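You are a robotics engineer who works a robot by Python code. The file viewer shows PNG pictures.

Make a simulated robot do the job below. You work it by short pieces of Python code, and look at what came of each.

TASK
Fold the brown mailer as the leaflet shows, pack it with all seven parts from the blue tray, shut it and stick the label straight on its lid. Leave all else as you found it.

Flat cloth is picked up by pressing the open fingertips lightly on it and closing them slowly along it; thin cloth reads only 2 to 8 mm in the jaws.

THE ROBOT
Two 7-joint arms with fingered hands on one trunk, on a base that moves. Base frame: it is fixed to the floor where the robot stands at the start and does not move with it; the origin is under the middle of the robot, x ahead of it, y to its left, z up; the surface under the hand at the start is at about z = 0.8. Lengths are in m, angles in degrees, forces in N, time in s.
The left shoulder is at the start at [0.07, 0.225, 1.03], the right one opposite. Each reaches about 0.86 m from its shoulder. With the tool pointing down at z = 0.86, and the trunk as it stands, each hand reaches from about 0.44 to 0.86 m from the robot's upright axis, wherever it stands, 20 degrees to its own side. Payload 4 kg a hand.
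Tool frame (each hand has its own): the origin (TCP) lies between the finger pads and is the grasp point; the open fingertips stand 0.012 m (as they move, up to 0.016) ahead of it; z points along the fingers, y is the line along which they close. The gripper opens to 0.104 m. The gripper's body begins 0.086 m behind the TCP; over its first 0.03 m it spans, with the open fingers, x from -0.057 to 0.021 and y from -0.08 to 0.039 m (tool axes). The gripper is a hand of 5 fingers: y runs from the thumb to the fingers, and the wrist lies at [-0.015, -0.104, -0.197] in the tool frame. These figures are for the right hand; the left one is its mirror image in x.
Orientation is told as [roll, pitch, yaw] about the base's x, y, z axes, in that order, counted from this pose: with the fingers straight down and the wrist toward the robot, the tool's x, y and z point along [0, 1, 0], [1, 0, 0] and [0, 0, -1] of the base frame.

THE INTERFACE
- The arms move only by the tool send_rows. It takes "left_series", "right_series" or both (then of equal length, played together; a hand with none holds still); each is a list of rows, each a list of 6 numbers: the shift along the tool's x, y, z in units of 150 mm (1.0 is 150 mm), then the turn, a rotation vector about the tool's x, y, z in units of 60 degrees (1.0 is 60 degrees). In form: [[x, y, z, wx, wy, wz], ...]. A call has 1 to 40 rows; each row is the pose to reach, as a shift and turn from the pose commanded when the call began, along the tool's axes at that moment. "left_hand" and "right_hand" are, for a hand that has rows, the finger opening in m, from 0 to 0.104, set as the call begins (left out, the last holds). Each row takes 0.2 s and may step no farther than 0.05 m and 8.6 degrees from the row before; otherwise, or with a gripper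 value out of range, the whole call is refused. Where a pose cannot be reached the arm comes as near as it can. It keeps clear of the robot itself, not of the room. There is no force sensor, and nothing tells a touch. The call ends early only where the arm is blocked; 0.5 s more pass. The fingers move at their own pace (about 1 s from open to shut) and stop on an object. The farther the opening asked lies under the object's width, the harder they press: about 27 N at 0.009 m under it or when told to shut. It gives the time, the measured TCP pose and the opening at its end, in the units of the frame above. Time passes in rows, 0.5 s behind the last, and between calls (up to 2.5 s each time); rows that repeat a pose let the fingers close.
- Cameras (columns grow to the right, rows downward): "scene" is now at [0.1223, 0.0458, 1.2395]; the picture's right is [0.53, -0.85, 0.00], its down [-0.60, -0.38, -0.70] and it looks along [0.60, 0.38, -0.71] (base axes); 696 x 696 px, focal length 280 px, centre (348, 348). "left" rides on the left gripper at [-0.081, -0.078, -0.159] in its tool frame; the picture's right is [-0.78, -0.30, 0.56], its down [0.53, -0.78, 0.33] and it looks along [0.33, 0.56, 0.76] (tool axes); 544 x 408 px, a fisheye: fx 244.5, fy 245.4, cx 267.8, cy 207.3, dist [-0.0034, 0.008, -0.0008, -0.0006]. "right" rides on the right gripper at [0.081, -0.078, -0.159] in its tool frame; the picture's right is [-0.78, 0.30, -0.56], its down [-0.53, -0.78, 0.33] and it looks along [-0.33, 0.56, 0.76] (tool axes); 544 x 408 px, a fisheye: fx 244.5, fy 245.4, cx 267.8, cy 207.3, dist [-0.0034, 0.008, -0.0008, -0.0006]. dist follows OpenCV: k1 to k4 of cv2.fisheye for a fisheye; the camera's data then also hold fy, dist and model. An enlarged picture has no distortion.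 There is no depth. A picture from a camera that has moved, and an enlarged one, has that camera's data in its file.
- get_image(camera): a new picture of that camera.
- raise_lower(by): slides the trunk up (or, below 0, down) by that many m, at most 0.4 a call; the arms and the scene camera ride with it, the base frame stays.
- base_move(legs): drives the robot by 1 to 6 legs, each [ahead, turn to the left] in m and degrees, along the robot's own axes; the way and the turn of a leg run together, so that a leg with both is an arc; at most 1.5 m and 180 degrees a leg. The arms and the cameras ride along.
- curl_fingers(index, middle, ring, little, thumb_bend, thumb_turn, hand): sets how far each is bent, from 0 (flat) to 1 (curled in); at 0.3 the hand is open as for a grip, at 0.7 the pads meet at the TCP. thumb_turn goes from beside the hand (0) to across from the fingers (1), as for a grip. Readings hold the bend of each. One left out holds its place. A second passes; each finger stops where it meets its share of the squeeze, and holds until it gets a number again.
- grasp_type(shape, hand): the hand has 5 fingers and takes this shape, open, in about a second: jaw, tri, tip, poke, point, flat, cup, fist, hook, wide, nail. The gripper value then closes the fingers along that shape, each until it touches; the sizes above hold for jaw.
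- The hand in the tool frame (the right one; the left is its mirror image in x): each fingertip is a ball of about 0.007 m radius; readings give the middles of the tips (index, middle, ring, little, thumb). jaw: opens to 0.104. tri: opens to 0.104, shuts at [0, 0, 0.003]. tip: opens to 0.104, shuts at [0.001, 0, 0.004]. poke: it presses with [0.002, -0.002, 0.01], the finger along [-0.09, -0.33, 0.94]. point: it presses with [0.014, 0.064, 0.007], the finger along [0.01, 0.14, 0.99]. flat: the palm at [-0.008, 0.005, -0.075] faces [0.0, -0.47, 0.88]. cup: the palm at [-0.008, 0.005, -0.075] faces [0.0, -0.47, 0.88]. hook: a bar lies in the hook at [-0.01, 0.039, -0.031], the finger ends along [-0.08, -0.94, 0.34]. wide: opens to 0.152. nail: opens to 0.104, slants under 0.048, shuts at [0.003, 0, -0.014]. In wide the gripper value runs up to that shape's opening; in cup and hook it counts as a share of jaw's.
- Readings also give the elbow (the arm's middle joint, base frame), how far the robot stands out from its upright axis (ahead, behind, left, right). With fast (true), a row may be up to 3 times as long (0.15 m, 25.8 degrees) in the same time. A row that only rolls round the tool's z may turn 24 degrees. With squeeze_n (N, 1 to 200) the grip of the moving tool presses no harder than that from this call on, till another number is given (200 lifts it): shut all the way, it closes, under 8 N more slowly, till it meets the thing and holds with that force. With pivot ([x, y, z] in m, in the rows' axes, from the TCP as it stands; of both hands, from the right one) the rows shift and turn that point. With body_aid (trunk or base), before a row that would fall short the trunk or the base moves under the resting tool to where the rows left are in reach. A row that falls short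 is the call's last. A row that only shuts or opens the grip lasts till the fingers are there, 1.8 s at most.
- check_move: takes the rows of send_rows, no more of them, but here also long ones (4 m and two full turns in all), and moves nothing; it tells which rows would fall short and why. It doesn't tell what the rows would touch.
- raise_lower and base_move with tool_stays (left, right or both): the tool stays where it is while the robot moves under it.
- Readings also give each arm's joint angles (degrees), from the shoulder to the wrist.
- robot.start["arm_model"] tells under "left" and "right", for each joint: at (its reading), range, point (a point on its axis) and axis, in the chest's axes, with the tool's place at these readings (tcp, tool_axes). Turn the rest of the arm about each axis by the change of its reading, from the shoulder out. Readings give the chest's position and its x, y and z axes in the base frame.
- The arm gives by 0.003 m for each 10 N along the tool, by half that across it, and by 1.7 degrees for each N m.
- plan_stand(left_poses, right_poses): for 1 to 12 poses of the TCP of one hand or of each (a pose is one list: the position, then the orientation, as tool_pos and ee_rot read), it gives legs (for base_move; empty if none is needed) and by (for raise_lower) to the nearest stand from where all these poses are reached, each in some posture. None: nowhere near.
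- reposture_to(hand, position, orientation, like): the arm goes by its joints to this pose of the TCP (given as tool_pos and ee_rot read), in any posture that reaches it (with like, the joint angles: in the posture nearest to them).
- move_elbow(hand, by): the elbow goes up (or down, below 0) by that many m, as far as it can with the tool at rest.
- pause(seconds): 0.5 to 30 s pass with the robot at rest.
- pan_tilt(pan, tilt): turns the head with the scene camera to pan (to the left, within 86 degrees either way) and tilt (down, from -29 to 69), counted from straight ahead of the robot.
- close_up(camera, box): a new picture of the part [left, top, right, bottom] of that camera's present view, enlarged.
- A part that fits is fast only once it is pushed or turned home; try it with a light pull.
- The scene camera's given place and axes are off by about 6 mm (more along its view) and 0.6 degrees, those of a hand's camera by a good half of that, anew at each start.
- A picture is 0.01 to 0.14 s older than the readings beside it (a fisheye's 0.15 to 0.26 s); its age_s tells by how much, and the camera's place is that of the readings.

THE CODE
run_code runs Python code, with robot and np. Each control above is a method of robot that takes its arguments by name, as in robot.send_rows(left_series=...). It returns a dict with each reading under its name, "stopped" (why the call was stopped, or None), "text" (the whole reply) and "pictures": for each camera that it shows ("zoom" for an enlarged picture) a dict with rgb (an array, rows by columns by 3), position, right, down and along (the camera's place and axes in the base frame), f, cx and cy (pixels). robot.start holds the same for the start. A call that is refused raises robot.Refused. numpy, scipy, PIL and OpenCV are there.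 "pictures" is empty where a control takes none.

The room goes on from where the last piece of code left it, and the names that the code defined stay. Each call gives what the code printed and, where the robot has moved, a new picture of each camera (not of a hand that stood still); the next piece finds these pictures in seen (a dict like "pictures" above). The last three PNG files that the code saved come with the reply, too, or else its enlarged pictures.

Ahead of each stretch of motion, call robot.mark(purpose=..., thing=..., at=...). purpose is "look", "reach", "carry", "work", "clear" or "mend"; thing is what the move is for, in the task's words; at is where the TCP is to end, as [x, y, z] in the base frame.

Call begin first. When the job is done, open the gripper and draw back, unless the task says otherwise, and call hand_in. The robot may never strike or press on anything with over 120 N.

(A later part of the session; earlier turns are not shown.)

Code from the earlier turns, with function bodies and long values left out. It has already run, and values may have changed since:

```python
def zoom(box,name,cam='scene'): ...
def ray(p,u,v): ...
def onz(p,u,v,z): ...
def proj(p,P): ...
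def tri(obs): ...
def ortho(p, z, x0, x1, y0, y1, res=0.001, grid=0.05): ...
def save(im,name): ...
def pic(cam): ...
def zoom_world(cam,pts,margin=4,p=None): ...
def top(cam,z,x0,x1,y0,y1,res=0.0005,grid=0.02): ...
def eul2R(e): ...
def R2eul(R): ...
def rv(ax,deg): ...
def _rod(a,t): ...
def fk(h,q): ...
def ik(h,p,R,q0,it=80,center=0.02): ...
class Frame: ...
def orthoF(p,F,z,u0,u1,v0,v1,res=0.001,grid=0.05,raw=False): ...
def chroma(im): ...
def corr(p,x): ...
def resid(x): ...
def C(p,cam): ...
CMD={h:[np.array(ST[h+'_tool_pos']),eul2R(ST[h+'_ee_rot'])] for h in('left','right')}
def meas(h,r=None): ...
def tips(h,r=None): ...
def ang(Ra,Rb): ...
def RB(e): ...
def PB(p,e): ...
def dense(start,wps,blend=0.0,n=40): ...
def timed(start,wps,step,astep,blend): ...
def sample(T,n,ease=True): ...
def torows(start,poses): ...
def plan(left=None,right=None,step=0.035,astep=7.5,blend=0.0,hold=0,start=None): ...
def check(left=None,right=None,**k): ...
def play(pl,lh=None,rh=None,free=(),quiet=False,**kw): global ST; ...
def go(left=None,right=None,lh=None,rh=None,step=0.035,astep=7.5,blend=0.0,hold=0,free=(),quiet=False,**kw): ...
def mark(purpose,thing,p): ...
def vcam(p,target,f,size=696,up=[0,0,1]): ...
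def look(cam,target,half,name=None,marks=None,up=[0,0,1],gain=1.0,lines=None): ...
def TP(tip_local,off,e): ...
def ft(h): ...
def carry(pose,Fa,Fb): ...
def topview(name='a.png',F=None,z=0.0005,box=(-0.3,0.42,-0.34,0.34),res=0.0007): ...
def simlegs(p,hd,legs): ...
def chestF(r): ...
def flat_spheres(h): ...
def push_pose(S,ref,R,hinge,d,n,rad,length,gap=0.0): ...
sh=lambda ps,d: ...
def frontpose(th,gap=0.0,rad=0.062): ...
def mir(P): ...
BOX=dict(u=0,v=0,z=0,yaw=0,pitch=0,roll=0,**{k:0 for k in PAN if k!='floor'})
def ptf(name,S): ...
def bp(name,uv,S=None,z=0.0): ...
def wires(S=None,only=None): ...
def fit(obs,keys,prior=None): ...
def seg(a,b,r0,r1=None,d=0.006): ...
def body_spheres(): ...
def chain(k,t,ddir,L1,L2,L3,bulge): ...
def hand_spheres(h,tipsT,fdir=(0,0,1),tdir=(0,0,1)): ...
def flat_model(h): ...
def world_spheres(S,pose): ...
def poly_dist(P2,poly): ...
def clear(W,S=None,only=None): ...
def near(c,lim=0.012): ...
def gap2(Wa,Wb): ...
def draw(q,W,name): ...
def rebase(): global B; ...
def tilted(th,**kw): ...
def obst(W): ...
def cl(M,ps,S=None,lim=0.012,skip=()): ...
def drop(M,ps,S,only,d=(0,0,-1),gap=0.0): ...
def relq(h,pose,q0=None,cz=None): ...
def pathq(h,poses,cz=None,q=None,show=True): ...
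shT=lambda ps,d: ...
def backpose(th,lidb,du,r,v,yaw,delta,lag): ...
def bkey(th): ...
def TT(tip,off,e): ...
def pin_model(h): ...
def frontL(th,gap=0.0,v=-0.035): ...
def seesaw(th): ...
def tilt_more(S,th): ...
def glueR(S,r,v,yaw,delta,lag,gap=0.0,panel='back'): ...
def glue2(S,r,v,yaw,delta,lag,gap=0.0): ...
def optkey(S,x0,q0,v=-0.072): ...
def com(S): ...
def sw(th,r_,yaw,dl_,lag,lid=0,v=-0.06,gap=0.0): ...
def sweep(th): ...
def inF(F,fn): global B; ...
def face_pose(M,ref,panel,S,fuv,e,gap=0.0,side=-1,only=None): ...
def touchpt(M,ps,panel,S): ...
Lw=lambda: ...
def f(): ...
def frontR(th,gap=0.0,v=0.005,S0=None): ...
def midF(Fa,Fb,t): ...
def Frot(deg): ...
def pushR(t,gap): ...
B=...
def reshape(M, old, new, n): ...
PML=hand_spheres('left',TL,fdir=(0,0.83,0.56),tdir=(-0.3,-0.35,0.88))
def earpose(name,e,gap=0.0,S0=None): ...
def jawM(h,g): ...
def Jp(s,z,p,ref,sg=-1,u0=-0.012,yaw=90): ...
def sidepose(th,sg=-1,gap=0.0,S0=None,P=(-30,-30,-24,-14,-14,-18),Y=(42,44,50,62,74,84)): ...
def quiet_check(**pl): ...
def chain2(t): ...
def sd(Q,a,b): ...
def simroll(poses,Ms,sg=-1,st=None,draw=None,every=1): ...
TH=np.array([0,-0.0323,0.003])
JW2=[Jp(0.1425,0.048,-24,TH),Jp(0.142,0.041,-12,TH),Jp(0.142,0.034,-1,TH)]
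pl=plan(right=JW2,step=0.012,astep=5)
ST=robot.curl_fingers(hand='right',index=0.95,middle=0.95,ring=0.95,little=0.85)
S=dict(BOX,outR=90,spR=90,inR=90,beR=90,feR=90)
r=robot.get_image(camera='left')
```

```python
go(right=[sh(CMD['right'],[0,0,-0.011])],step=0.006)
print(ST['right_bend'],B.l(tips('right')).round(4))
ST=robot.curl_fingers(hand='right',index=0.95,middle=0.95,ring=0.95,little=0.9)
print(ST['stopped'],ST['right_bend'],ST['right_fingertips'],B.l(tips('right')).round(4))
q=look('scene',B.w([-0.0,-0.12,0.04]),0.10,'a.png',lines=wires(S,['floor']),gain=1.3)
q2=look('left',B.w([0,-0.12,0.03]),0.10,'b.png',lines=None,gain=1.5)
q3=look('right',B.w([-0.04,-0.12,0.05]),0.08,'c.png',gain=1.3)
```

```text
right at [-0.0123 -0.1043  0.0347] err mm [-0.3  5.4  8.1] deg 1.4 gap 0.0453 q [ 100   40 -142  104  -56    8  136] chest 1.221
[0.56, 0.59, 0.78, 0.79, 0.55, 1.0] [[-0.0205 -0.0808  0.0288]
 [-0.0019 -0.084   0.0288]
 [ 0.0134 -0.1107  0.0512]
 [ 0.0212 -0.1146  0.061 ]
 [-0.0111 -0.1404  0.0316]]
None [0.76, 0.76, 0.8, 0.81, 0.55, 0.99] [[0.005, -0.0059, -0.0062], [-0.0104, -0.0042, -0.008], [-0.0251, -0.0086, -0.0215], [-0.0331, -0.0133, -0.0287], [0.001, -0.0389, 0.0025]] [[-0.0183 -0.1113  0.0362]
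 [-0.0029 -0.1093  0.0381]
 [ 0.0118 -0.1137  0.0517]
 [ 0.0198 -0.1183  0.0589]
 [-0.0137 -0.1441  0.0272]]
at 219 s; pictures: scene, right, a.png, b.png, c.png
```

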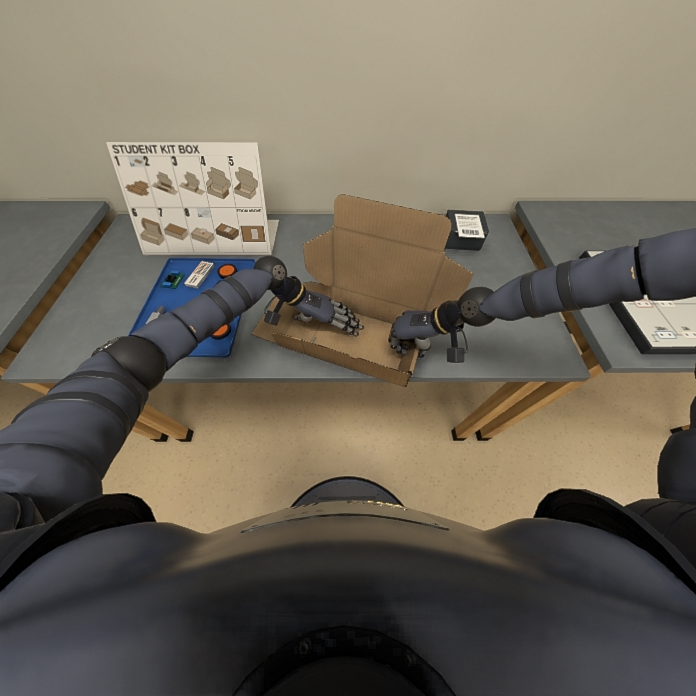

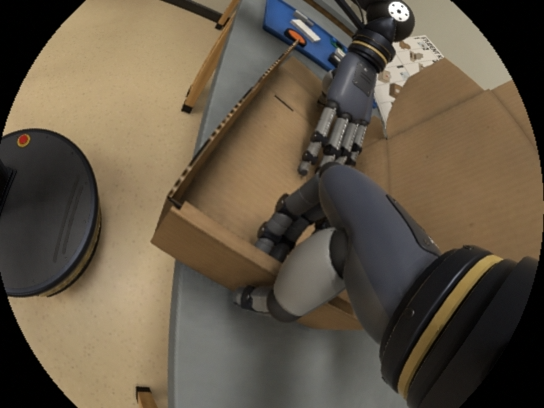

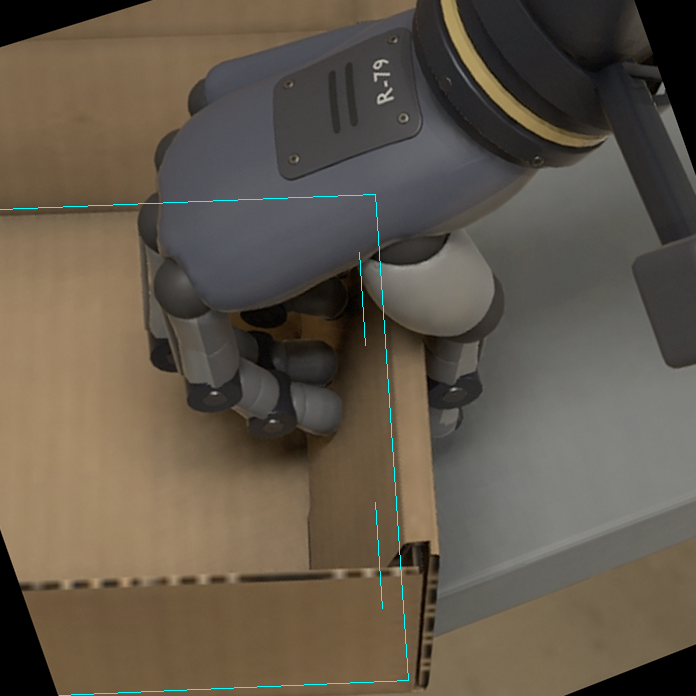

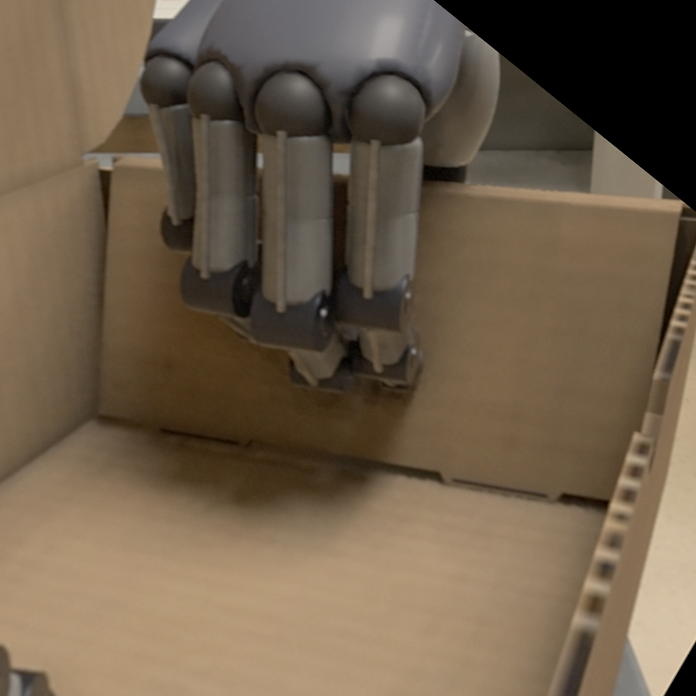

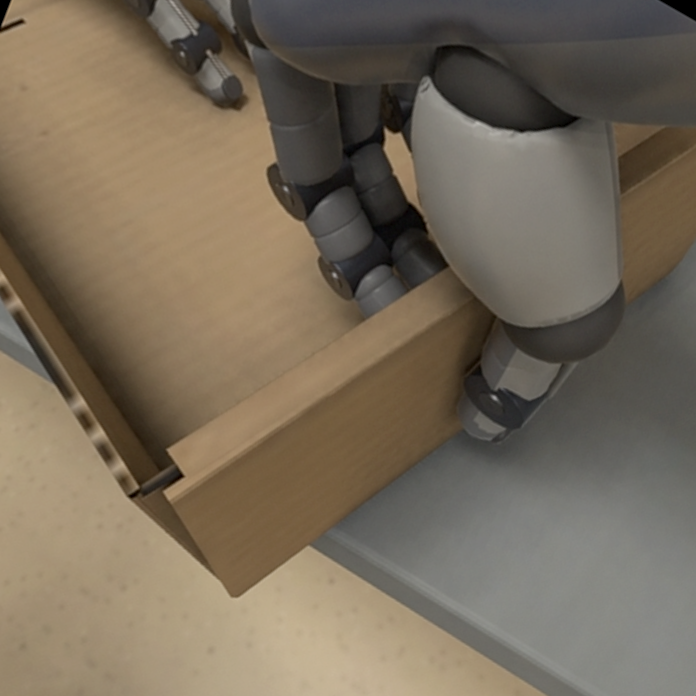

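```python
q2=look('left',B.w([-0.045,-0.108,0.004]),0.035,'b.png',gain=1.6)
q=look('scene',B.w([-0.06,-0.125,0.05]),0.05,'a.png',gain=1.5)
print(B.l(meas('right')[0]),B.l(CMD['right'][0]),R2eul(B.R.T@meas('right')[1]))
```

```text
[-0.0133 -0.1052  0.0301] [-0.012  -0.1098  0.0266] [-0.4   -0.6   90.833]
at 219 s; pictures: b.png, a.png
```

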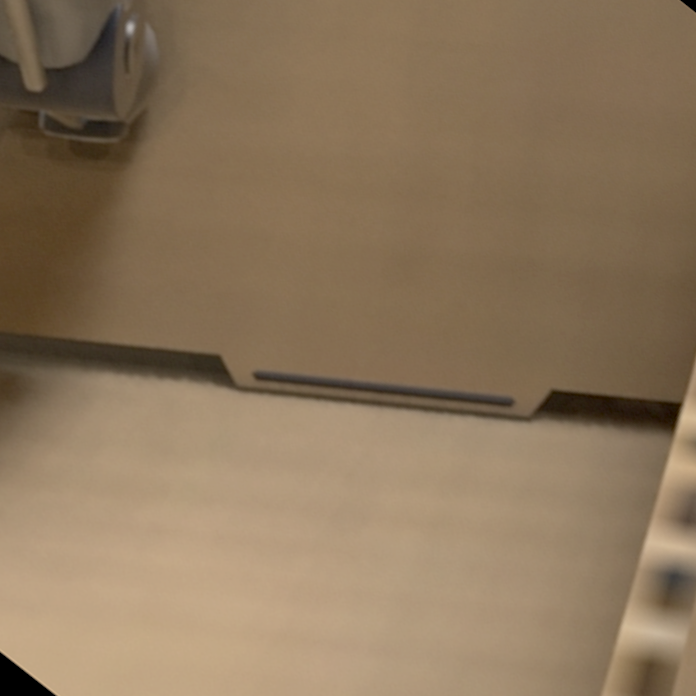

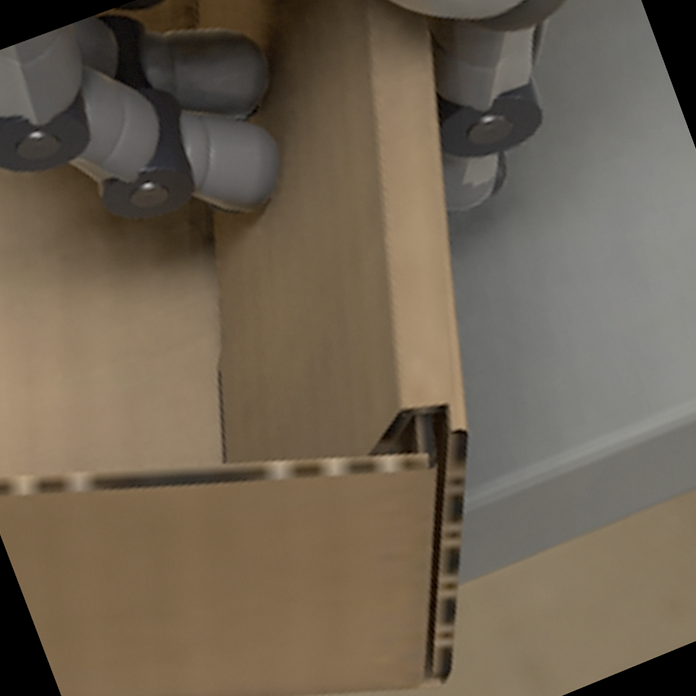

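```python
c=B.l(CMD['right'][0])
W=[PB([-0.012,-0.120,0.033],[0,0,90]),PB([-0.012,-0.129,0.030],[0,1,90]),PB([-0.012,-0.131,0.023],[0,2,90])]
pl=plan(right=W,step=0.012)
if 'every row is in reach' in quiet_check(**pl):
    play(pl,rh=0.038);print(ST['right_bend'],B.l(tips('right')).round(4))
    q2=look('left',B.w([0,-0.12,0.03]),0.10,'c.png',gain=1.5)
    go(right=[W[-1]],rh=0.0,hold=0);print(ST['right_bend'],B.l(tips('right')).round(4))
    q=look('scene',B.w([-0.0,-0.12,0.04]),0.10,'a.png',lines=wires(S,['floor']),gain=1.3)
    q2=look('left',B.w([0,-0.12,0.03]),0.10,'b.png',gain=1.5)
```

```text
right at [-0.0121 -0.1329  0.0241] err mm [-0.1 -1.9  1.1] deg 0.3 gap 0.0381 q [ 101   40 -145  104  -56    9  136] chest 1.222
[0.55, 0.55, 0.51, 0.55, 0.55, 1.0] [[-0.0181 -0.1062  0.019 ]
 [-0.0025 -0.1065  0.0194]
 [ 0.013  -0.1014  0.023 ]
 [ 0.0297 -0.1037  0.035 ]
 [-0.0128 -0.1605  0.0219]]
right at [-0.0128 -0.1339  0.022 ] err mm [-0.8 -2.9 -1. ] deg 0.3 gap 0.0336 q [ 101   41 -145  104  -56    9  136] chest 1.221
[0.6, 0.59, 0.6, 0.59, 0.58, 1.0] [[-0.0186 -0.1124  0.0189]
 [-0.0026 -0.1109  0.0182]
 [ 0.0151 -0.1129  0.0213]
 [ 0.0308 -0.1099  0.0341]
 [-0.0129 -0.1549  0.0211]]
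at 222 s; pictures: scene, right, c.png, a.png, b.png
```

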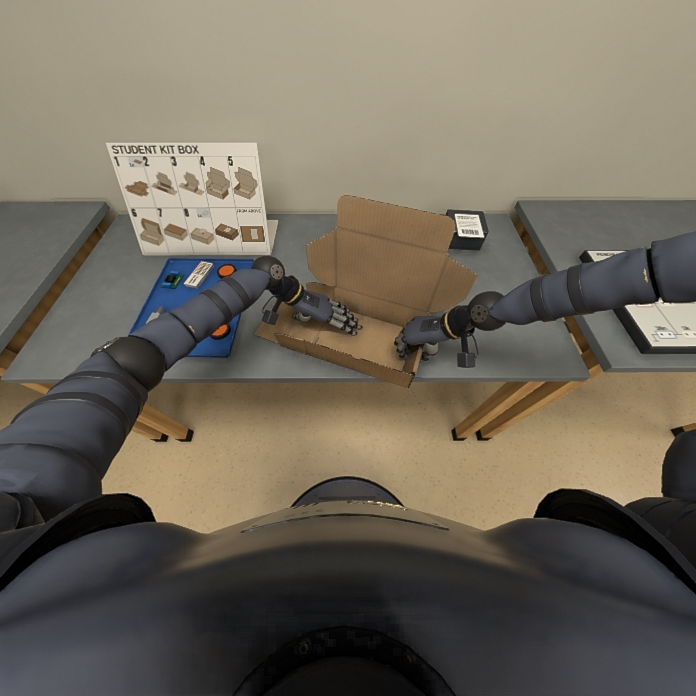

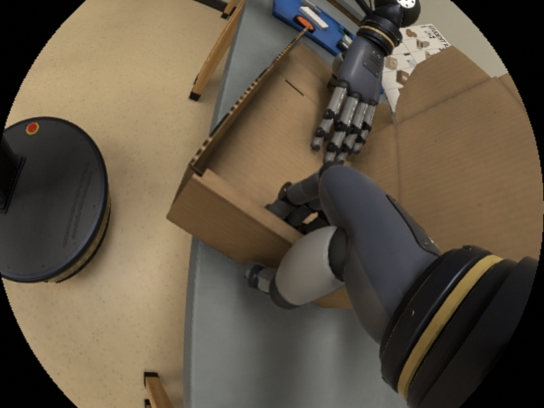

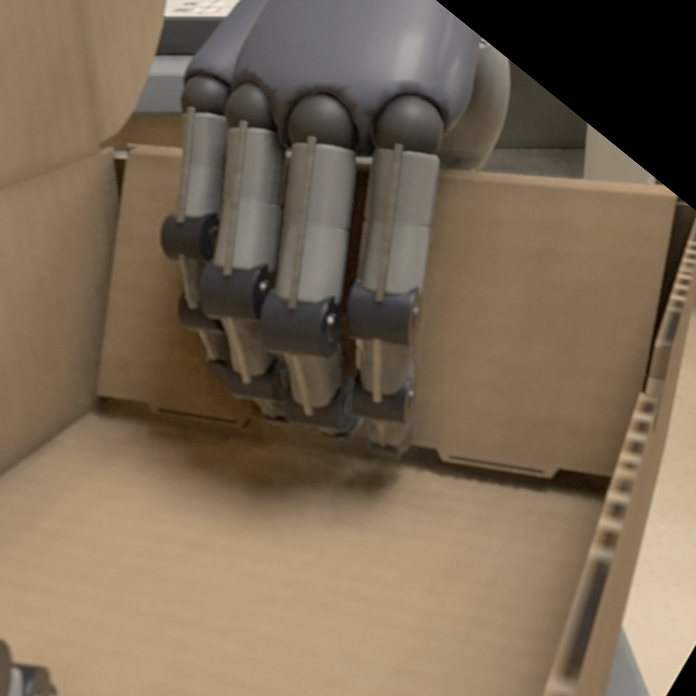

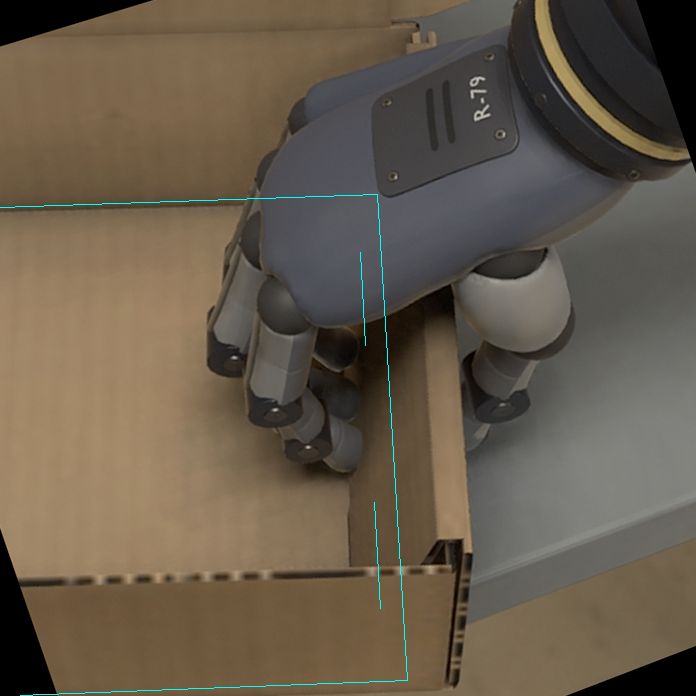

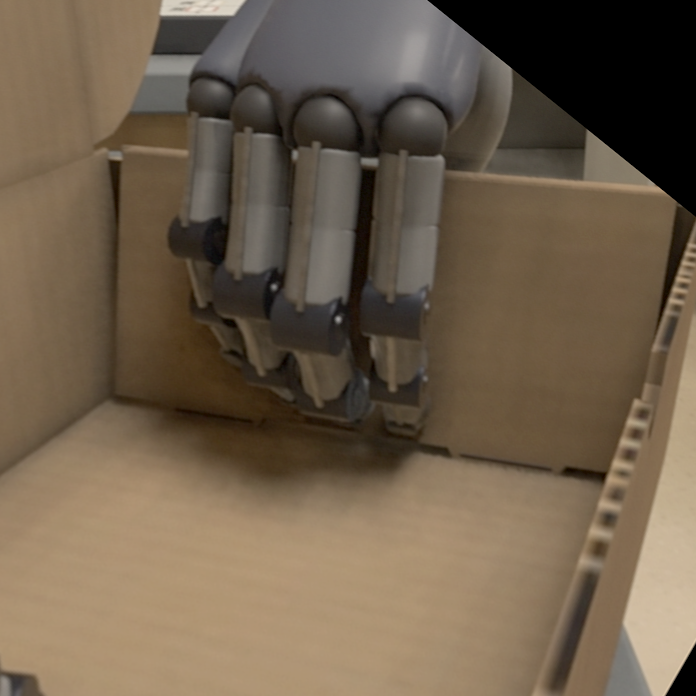

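```python
q2=look('left',B.w([-0.045,-0.122,0.004]),0.035,'b.png',gain=1.6)
q=look('scene',B.w([-0.06,-0.137,0.05]),0.05,'a.png',gain=1.5)
q3=look('right',B.w([-0.07,-0.14,0.06]),0.045,'c.png',gain=1.4)
print(ST['text'])
```

```text
time_s: 221.3
left_tool_pos: [0.3838, 0.367, 0.7885]
left_ee_rot: [0.9, 2.6, -78.1]
left_finger_gap: 0.1582
left_shape: fingers
left_bend: [0.0, 0.0, 0.0, 0.0, 0.06, 1.0]
left_fingertips: [[-0.0106, 0.0961, -0.0248], [0.0098, 0.1096, -0.024], [0.0329, 0.0981, -0.0241], [0.0544, 0.0755, -0.0361], [0.0386, -0.0694, -0.0144]]
left_joint angles: [52.8, 22.7, -64.9, 64.7, 86.8, -65.5, -66.1]
left_elbow: [0.0832, 0.5584, 1.0368]
right_tool_pos: [0.3528, 0.1108, 0.8215]
right_ee_rot: [-0.1, 1.9, 85.2]
right_finger_gap: 0.0336
right_shape: jaw
right_bend: [0.6, 0.59, 0.6, 0.59, 0.58, 1.0]
right_fingertips: [[0.0057, 0.0216, 0.0024], [-0.0103, 0.0231, 0.0031], [-0.028, 0.0209, 0.0001], [-0.0437, 0.0234, -0.0128], [0.0002, -0.021, 0.0016]]
right_joint angles: [101.2, 40.6, -145.2, 104.1, -56.5, 8.8, 136.2]
right_elbow: [0.2907, -0.1796, 1.2533]
right joints allow a turn about the tool's z of: [0.0, -340.0]
trunk travel left (down, up): [-0.714, 0.226]
robot x, y, heading: [-0.1386, 0.1432, 15.3]
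stands out: [0.629, 0.27, 0.415, 0.513]
chest position: [-0.1395, 0.1469, 1.2214]
chest axes: [[0.964, 0.2659, 0.0016], [-0.2659, 0.964, 0.0009], [-0.0013, -0.0013, 1.0]]
head pan, tilt: [0.0, 58.1]
at 222 s; pictures: b.png, a.png, c.png
```

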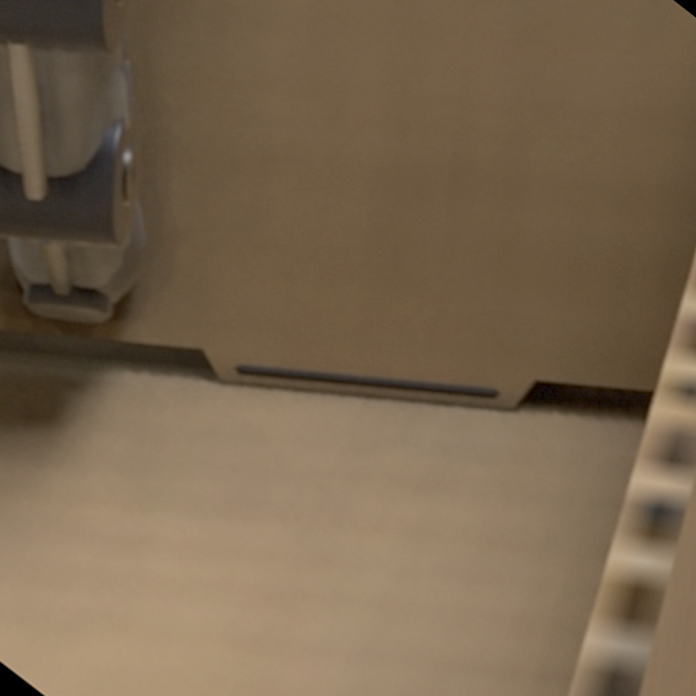

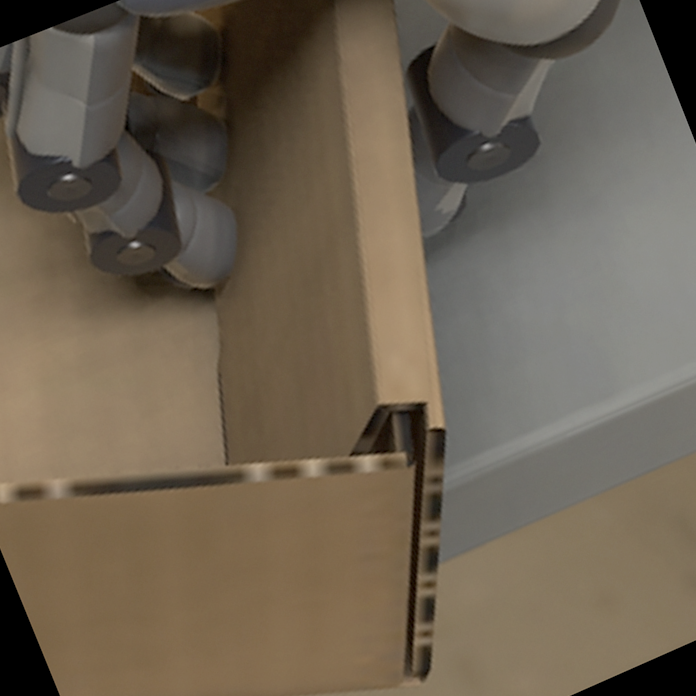

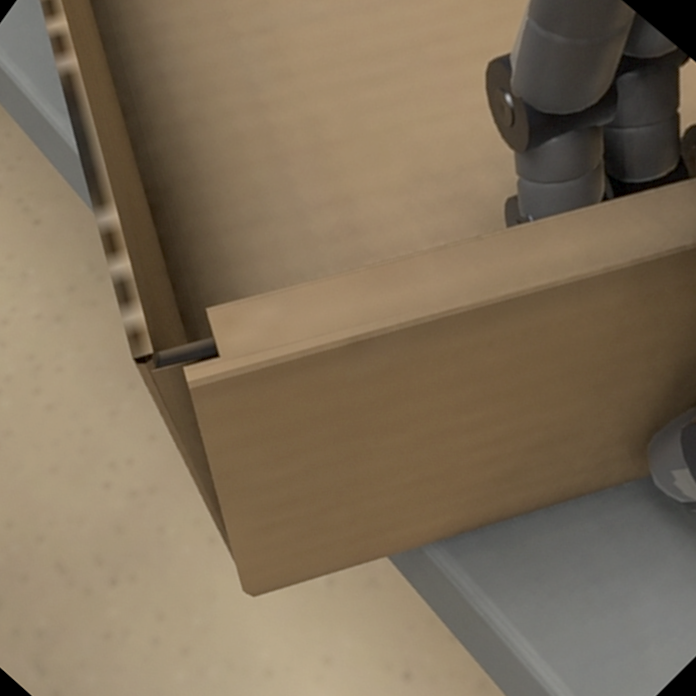

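```python
THc=np.array([0,-0.021,0.0016]);pt=CMD['right'][0]+CMD['right'][1]@THc;pl_=B.l(pt)
W=[TP(pl_+[0,-0.002,0],THc,[0,p,90]) for p in (-2,-6,-10)]
pl=plan(right=W,step=0.01,astep=3,hold=1)
if 'every row is in reach' in quiet_check(**pl):
    play(pl,rh=0.0,squeeze_n=60);print(ST['right_bend'],B.l(tips('right')).round(4))
    q=look('scene',B.w([-0.0,-0.13,0.04]),0.10,'a.png',lines=wires(S,['floor']),gain=1.3)
    q2=look('left',B.w([0,-0.13,0.03]),0.10,'b.png',gain=1.5)
```

```text
right at [-0.014  -0.1379  0.0239] err mm [-2.  -4.3 -3.5] deg 0.6 gap 0.0218 q [  83   56 -122  103  -51   15  116] chest 1.221
[0.65, 0.65, 0.64, 0.62, 0.62, 1.0] [[-0.0202 -0.1227  0.0234]
 [-0.002  -0.1212  0.0245]
 [ 0.0131 -0.1229  0.0264]
 [ 0.0293 -0.1184  0.0389]
 [-0.0138 -0.1499  0.0207]]
at 224 s; pictures: scene, right, a.png, b.png
```

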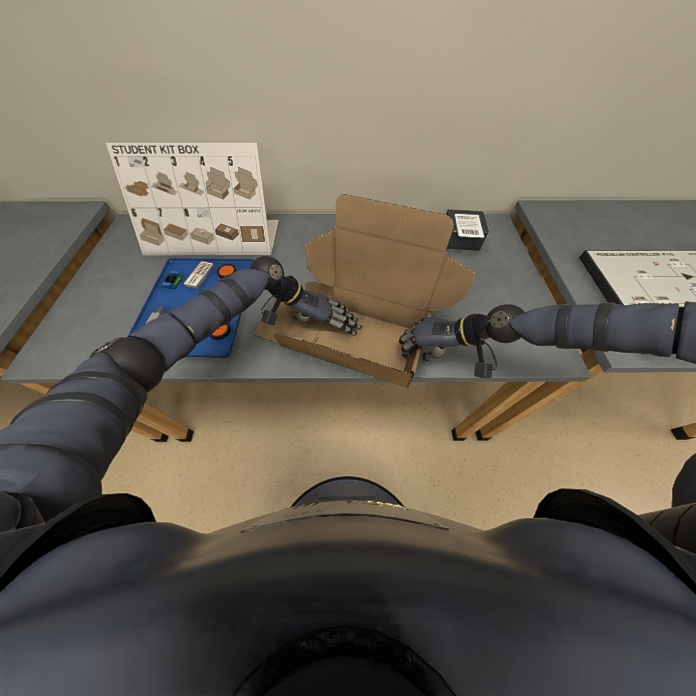

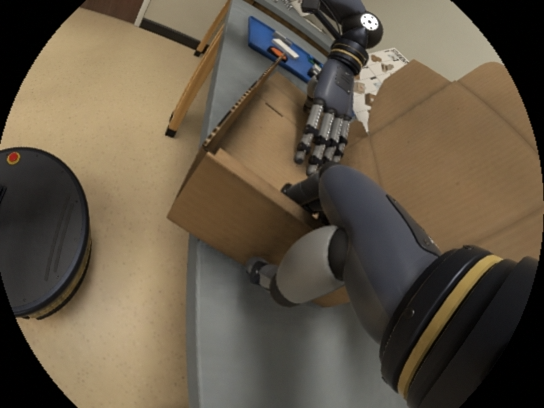

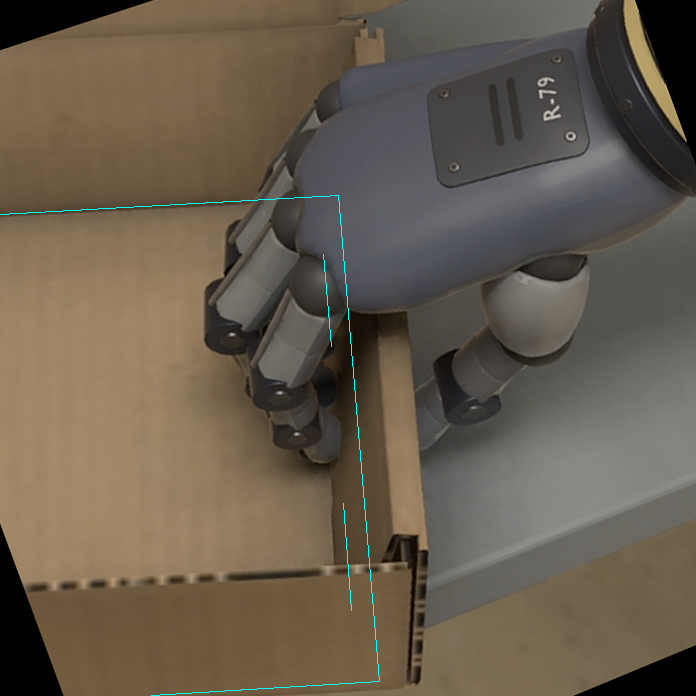

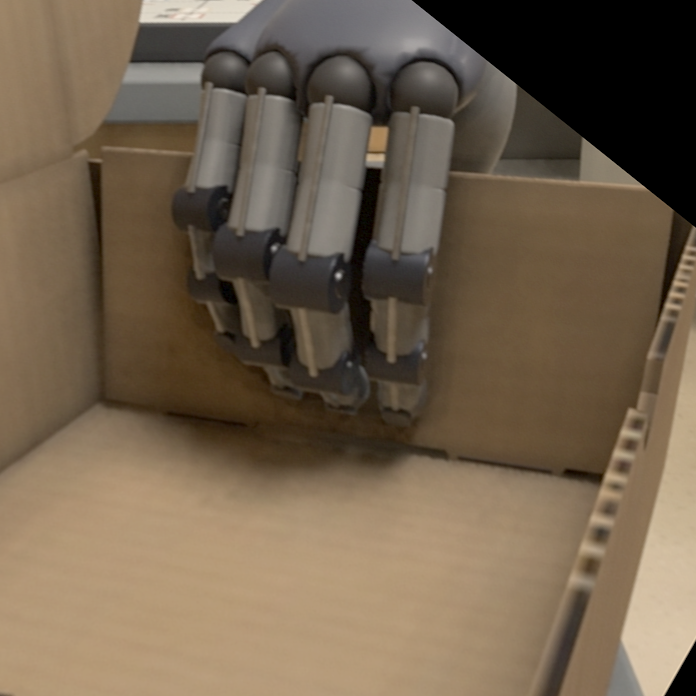

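```python
W=[TP(pl_+[0,-0.003,-0.001],THc,[0,p,90]) for p in (-13,-16)]
pl=plan(right=W,step=0.01,astep=3,hold=1)
if 'every row is in reach' in quiet_check(**pl):
    play(pl,rh=0.0);print(ST['right_bend'],B.l(tips('right')).round(4))
    q=look('scene',B.w([-0.0,-0.135,0.04]),0.10,'a.png',gain=1.3)
    q2=look('left',B.w([0,-0.13,0.03]),0.10,'b.png',gain=1.5)
    q2=look('left',B.w([-0.045,-0.135,0.004]),0.035,'c.png',gain=1.6)
```

```text
right at [-0.0129 -0.1384  0.0263] err mm [-0.9 -3.1 -2.2] deg 0.8 gap 0.0171 q [  70   60 -108  102  -44   19  103] chest 1.221
[0.68, 0.68, 0.67, 0.65, 0.64, 1.0] [[-0.0191 -0.1265  0.0262]
 [-0.0026 -0.1265  0.0276]
 [ 0.0143 -0.1264  0.0303]
 [ 0.0301 -0.1274  0.0422]
 [-0.0139 -0.1485  0.0223]]
at 225 s; pictures: scene, right, a.png, b.png, c.png
```

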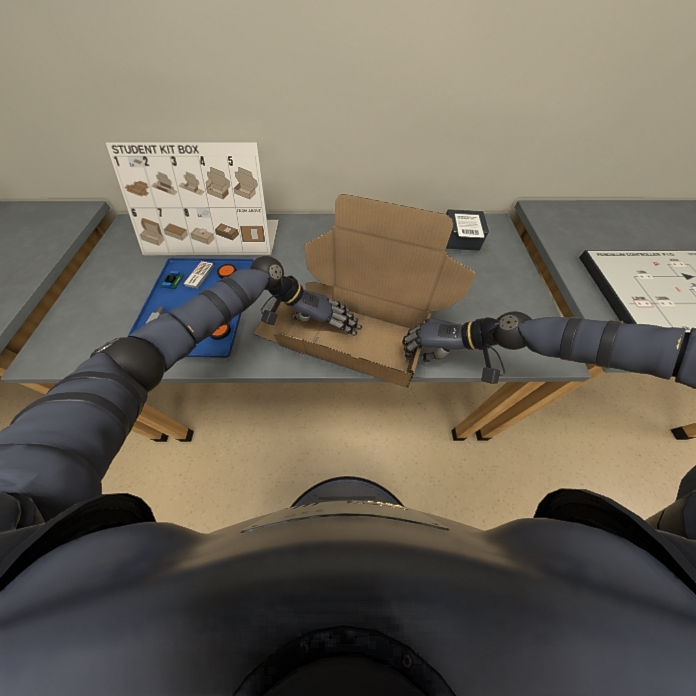

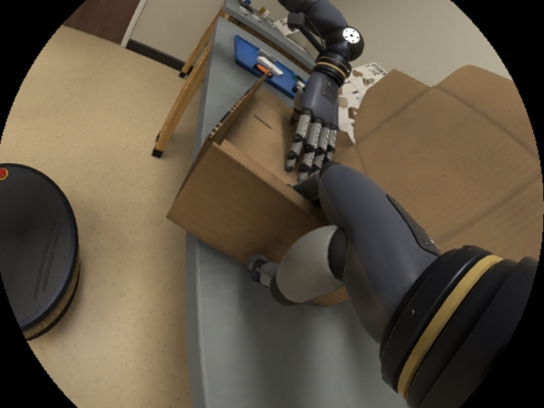

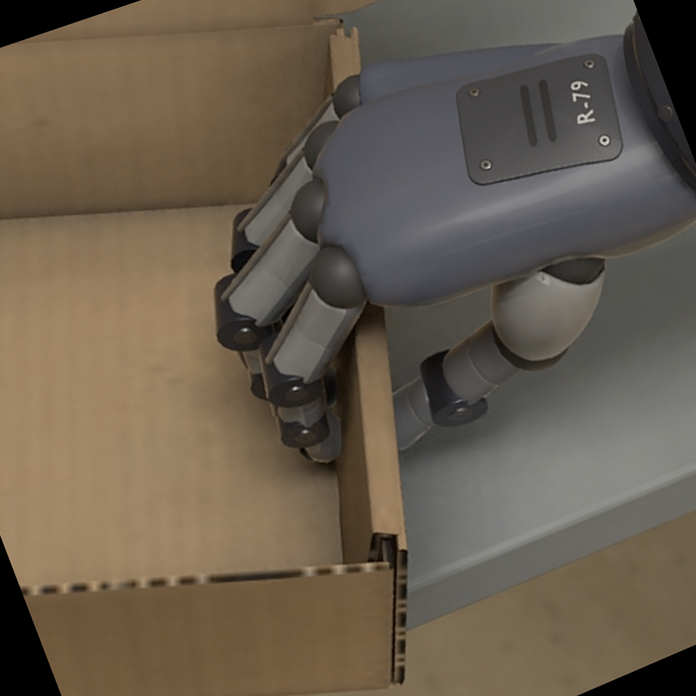

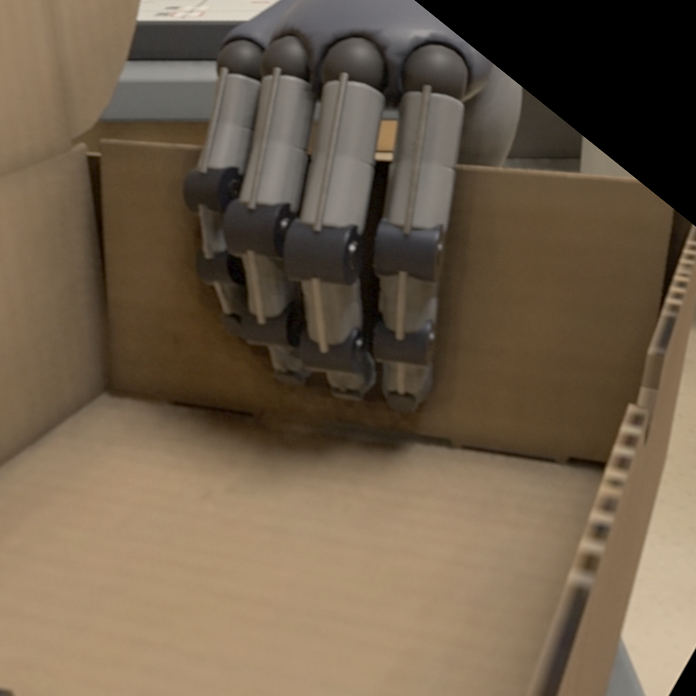

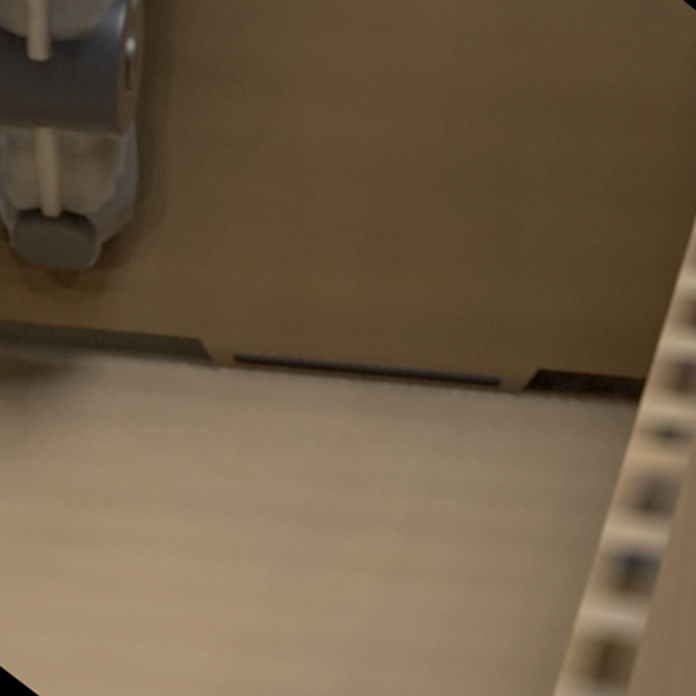

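```python
mid=B.l(meas('right')[0]);print(mid)
W=[PB([-0.012,-0.1365,0.0265],[0,-11,90]),PB([-0.012,-0.1375,0.0245],[0,-5,90]),PB([-0.012,-0.138,0.023],[0,0,90])]
pl=plan(right=W,step=0.01,astep=4)
if 'every row is in reach' in quiet_check(**pl):
    play(pl);print(ST['right_bend'],B.l(tips('right')).round(4))
    q=look('scene',B.w([-0.0,-0.135,0.04]),0.10,'a.png',gain=1.3)
    q2=look('left',B.w([0,-0.13,0.03]),0.10,'b.png',gain=1.5)
    q2=look('left',B.w([-0.045,-0.135,0.004]),0.035,'c.png',gain=1.6)
```

```text
[-0.0129 -0.1384  0.0263]
right at [-0.012  -0.141   0.0222] err mm [-0.  -3.  -0.8] deg 0.1 gap 0.0095 q [  98   45 -141  104  -58   11  134] chest 1.221
[0.7, 0.7, 0.7, 0.7, 0.67, 1.0] [[-0.0181 -0.1315  0.0189]
 [-0.0011 -0.1319  0.0201]
 [ 0.015  -0.1312  0.0239]
 [ 0.0301 -0.1306  0.0339]
 [-0.0137 -0.1502  0.0201]]
at 227 s; pictures: scene, right, a.png, b.png, c.png
```

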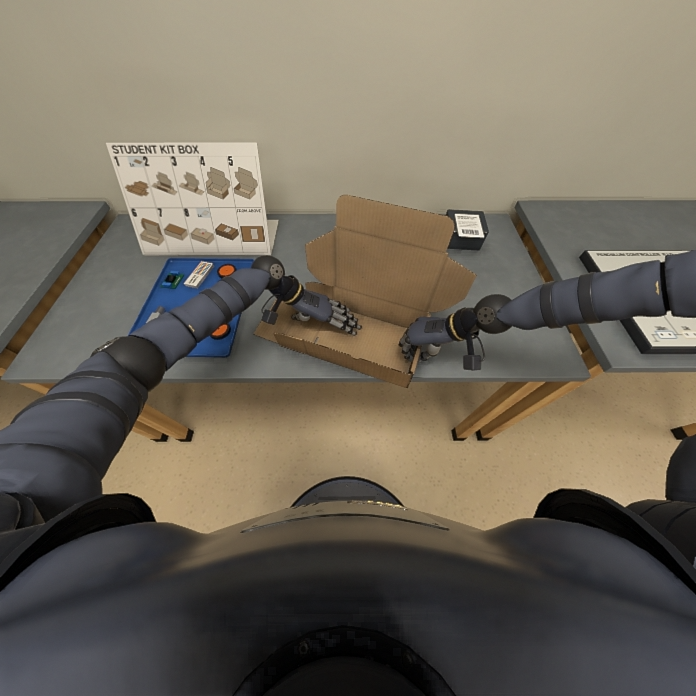

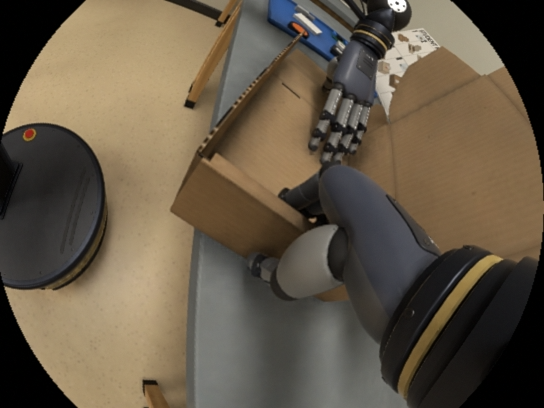

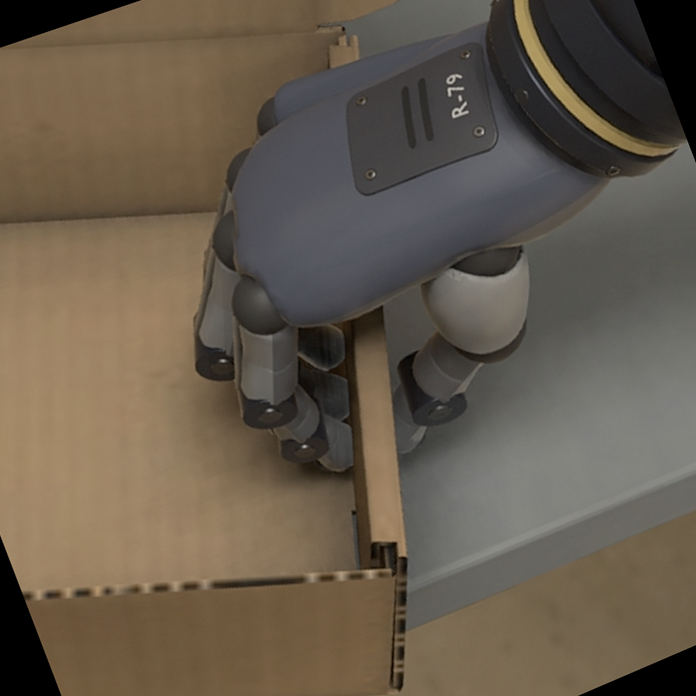

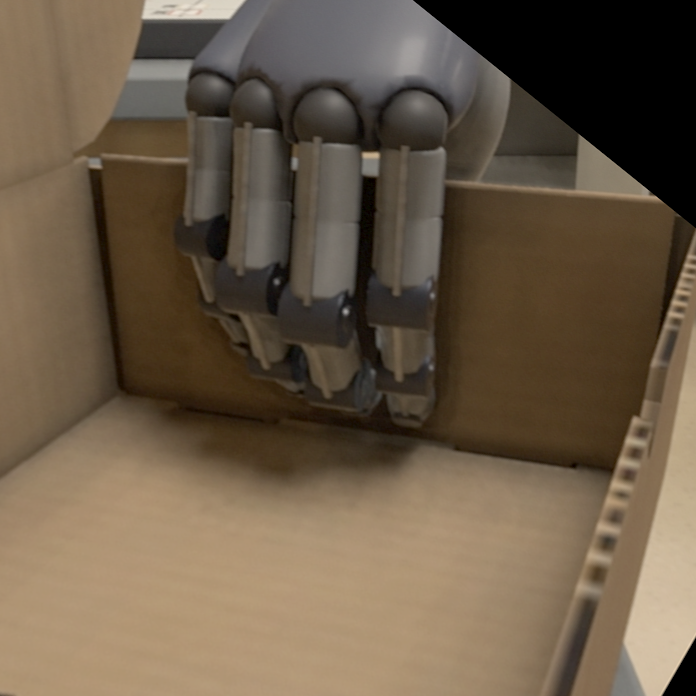

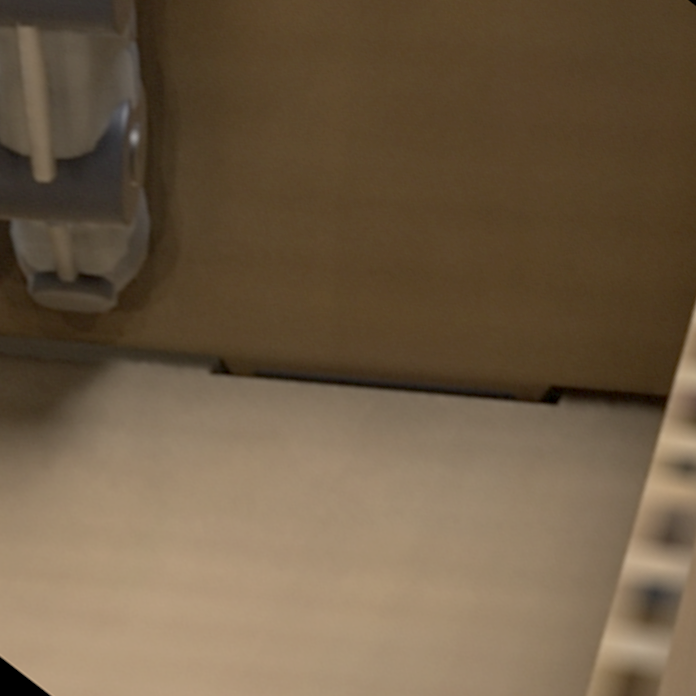

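```python
BOX.update(outR=90,spR=90,inR=90,beR=90,feR=90,v=-0.0105);rebase()
c=B.l(CMD['right'][0]);print(c)
J4=jawM('right',0.04)
W=[PB([c[0],c[1]-0.002,0.026],[0,-1,90]),PB([c[0]-0.004,c[1]-0.002,0.07],[0,-3,88]),PB([-0.03,-0.125,0.112],[0,-4,75]),PB([-0.075,-0.07,0.125],[0,-4,25]),PB([-0.089,-0.035,0.115],[0,-3,0])]
p0=[tuple(CMD['right'])]*2
pl=plan(right=W,step=0.035,astep=8,blend=0.008);pl['right']=p0+pl['right']
print([cl(J4,b) for b in pl['right']],min(gap2(world_spheres(J4,b),world_spheres(PML,CMD['left'])) for b in pl['right']))
o=pathq('right',pl['right'],show=False);print(o[-1][0].round(),min(x[2] for x in o))
t=quiet_check(**pl);print(t)
if 'every row is in reach' in t:
    mark('reach','mailer front wall (to hold and turn the mailer)',B.w([-0.089,-0.03,0.055]))
    play(pl,rh=0.04,squeeze_n=200)
    q=look('scene',B.w([-0.0,-0.11,0.04]),0.13,'a.png',lines=wires(),gain=1.3)
    q2=look('left',B.w([0,-0.12,0.03]),0.10,'b.png',gain=1.5)
```

```text
[-0.012  -0.1275  0.023 ]
[{'floor': 4, 'beR': 11, 'outR': 8, 'spR': 4, 'inR': 4, 'table': 5}, {'floor': 4, 'beR': 11, 'outR': 8, 'spR': 4, 'inR': 4, 'table': 5}, {}, {}, {}, {}, {}, {}, {}, {}, {}, {}, {}, {}, {}, {}, {}] 0.10288776027234166
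[ -21.  -23.    6.  138. -164.   68.  168.] 0.0
right hand would fall short: row 10, 11, 12, 13, 14, 15, 16, 17 (row 10: joint 5, 7 at its end (1 is at the shoulder); short by 0.003 m and 2.0 degrees; another posture of the arm reaches the last pose; with body_aid the robot looks for a place from which the rows are in reach)
at 227 s; pictures: scene
```

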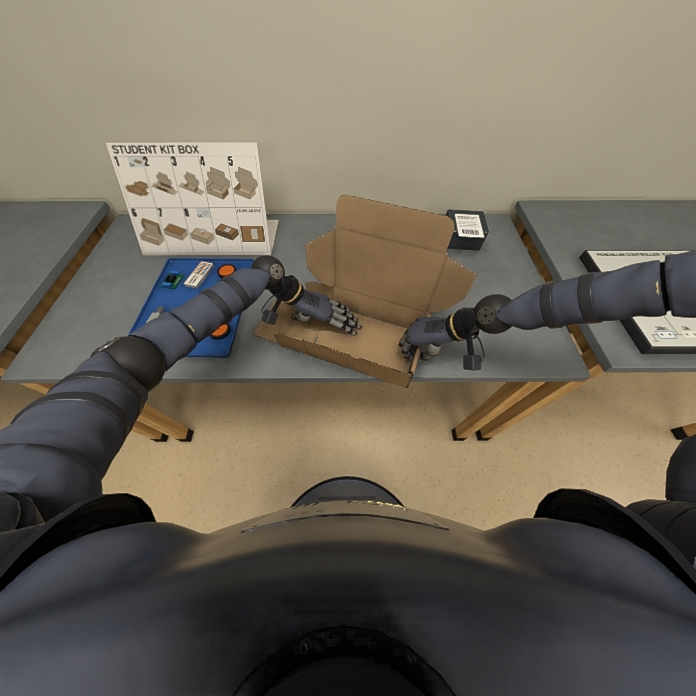

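```python
res=[]
for ro in (-20,-10,0,10,20):
  for pi in (-20,-10,0,10):
    W=[PB([c[0],c[1]-0.002,0.026],[0,-1,90]),PB([c[0]-0.004,c[1]-0.002,0.07],[ro*0.3,pi*0.3,86]),PB([-0.03,-0.125,0.115],[ro,pi,72]),PB([-0.075,-0.07,0.125],[ro*0.5,pi*0.5-2,25]),PB([-0.089,-0.035,0.115],[0,-3,0])]
    pl=plan(right=W,step=0.035,astep=8,blend=0.008)
    o=pathq('right',pl['right'],show=False);Q=np.array([x[0] for x in o])
    res.append((np.abs(np.diff(Q,axis=0)).max(),ro,pi,Q[-1].round(),max(x[1] for x in o),pl))
res.sort(key=lambda x:x[0]+1e4*x[4])
for x in res[:7]: print(round(x[0]),x[1:4],round(x[4],4),len(x[5]['right']),quiet_check(**x[5])[:90])
```

```text
21 (0, -20, array([  66.,   23.,  -91.,  125.,   29., -113.,  113.])) 0.0 16 every row is in reach
29 (20, -20, array([  69.,   23.,  -94.,  125.,   32., -111.,  116.])) 0.0 17 every row is in reach
30 (10, -20, array([  68.,   23.,  -94.,  125.,   31., -112.,  115.])) 0.0 16 every row is in reach
67 (20, -10, array([  71.,   23.,  -97.,  125.,   33., -110.,  118.])) 0.0 16 right hand would fall short: row 10, 11, 12, 13, 14, 15, 16 (row 10: joint 5, 7 at its end
88 (-20, -20, array([  64.,   23.,  -90.,  125.,   28., -114.,  111.])) 0.0 16 right hand would fall short: row 8, 9, 10, 11, 12, 13, 14, 15, 16 (row 8: joint 5, 7 at it
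90 (10, -10, array([  68.,   23.,  -94.,  125.,   31., -112.,  115.])) 0.0 15 right hand would fall short: row 9, 10, 11, 12, 13, 14, 15 (row 9: joint 5, 7 at its end (
109 (-20, -10, array([  64.,   23.,  -89.,  125.,   28., -114.,  111.])) 0.0 16 right hand would fall short: row 8, 9, 10, 11, 12, 13, 14, 15, 16 (row 8: joint 5, 7 at it
at 227 s; pictures: scene
```

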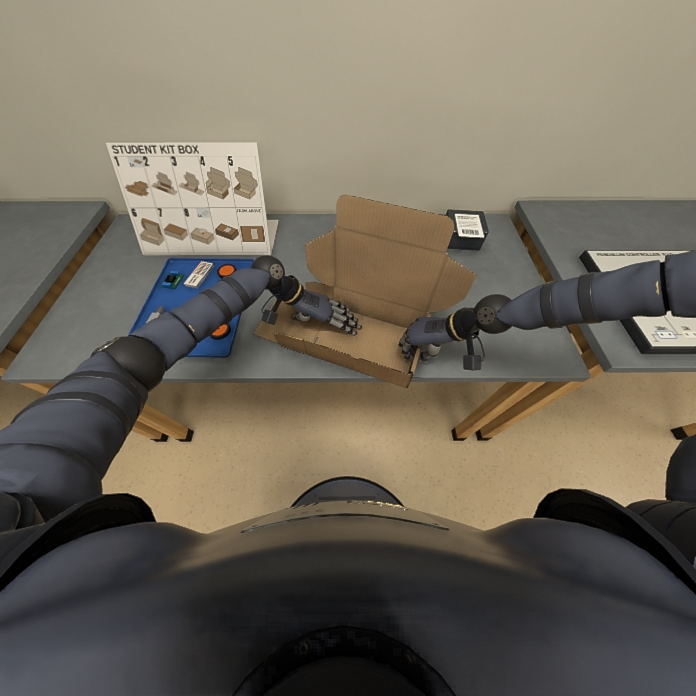

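```python
pl=res[0][5];pl={'right':[tuple(CMD['right'])]*2+pl['right']}
print([cl(J4,b) for b in pl['right']][2:],min(gap2(world_spheres(J4,b),world_spheres(PML,CMD['left'])) for b in pl['right']))
t=quiet_check(**pl);print(t)
if 'every row is in reach' in t:
    mark('reach','mailer front wall (to hold and turn the mailer)',B.w([-0.089,-0.03,0.055]))
    play(pl,rh=0.04,squeeze_n=200)
    q=look('scene',B.w([-0.0,-0.0,0.04]),0.25,'a.png',lines=wires(),gain=1.3)
    q2=look('left',B.w([0,-0.12,0.03]),0.10,'b.png',gain=1.5)
    q3=look('right',B.w([-0.06,-0.05,0.05]),0.12,'c.png',lines=wires(),gain=1.3)
```

```text
[{}, {}, {}, {'outR': 10, 'spR': 10}, {}, {}, {}, {}, {}, {}, {}, {}, {}, {}, {}, {}] 0.10288776027234166
every row is in reach
right at [-0.0895 -0.034   0.1149] err mm [-0.5  1.  -0.1] deg 0.2 gap 0.0397 q [  88   19 -112  126   45 -100  131] chest 1.219
at 232 s; pictures: scene, right, a.png, b.png, c.png
```

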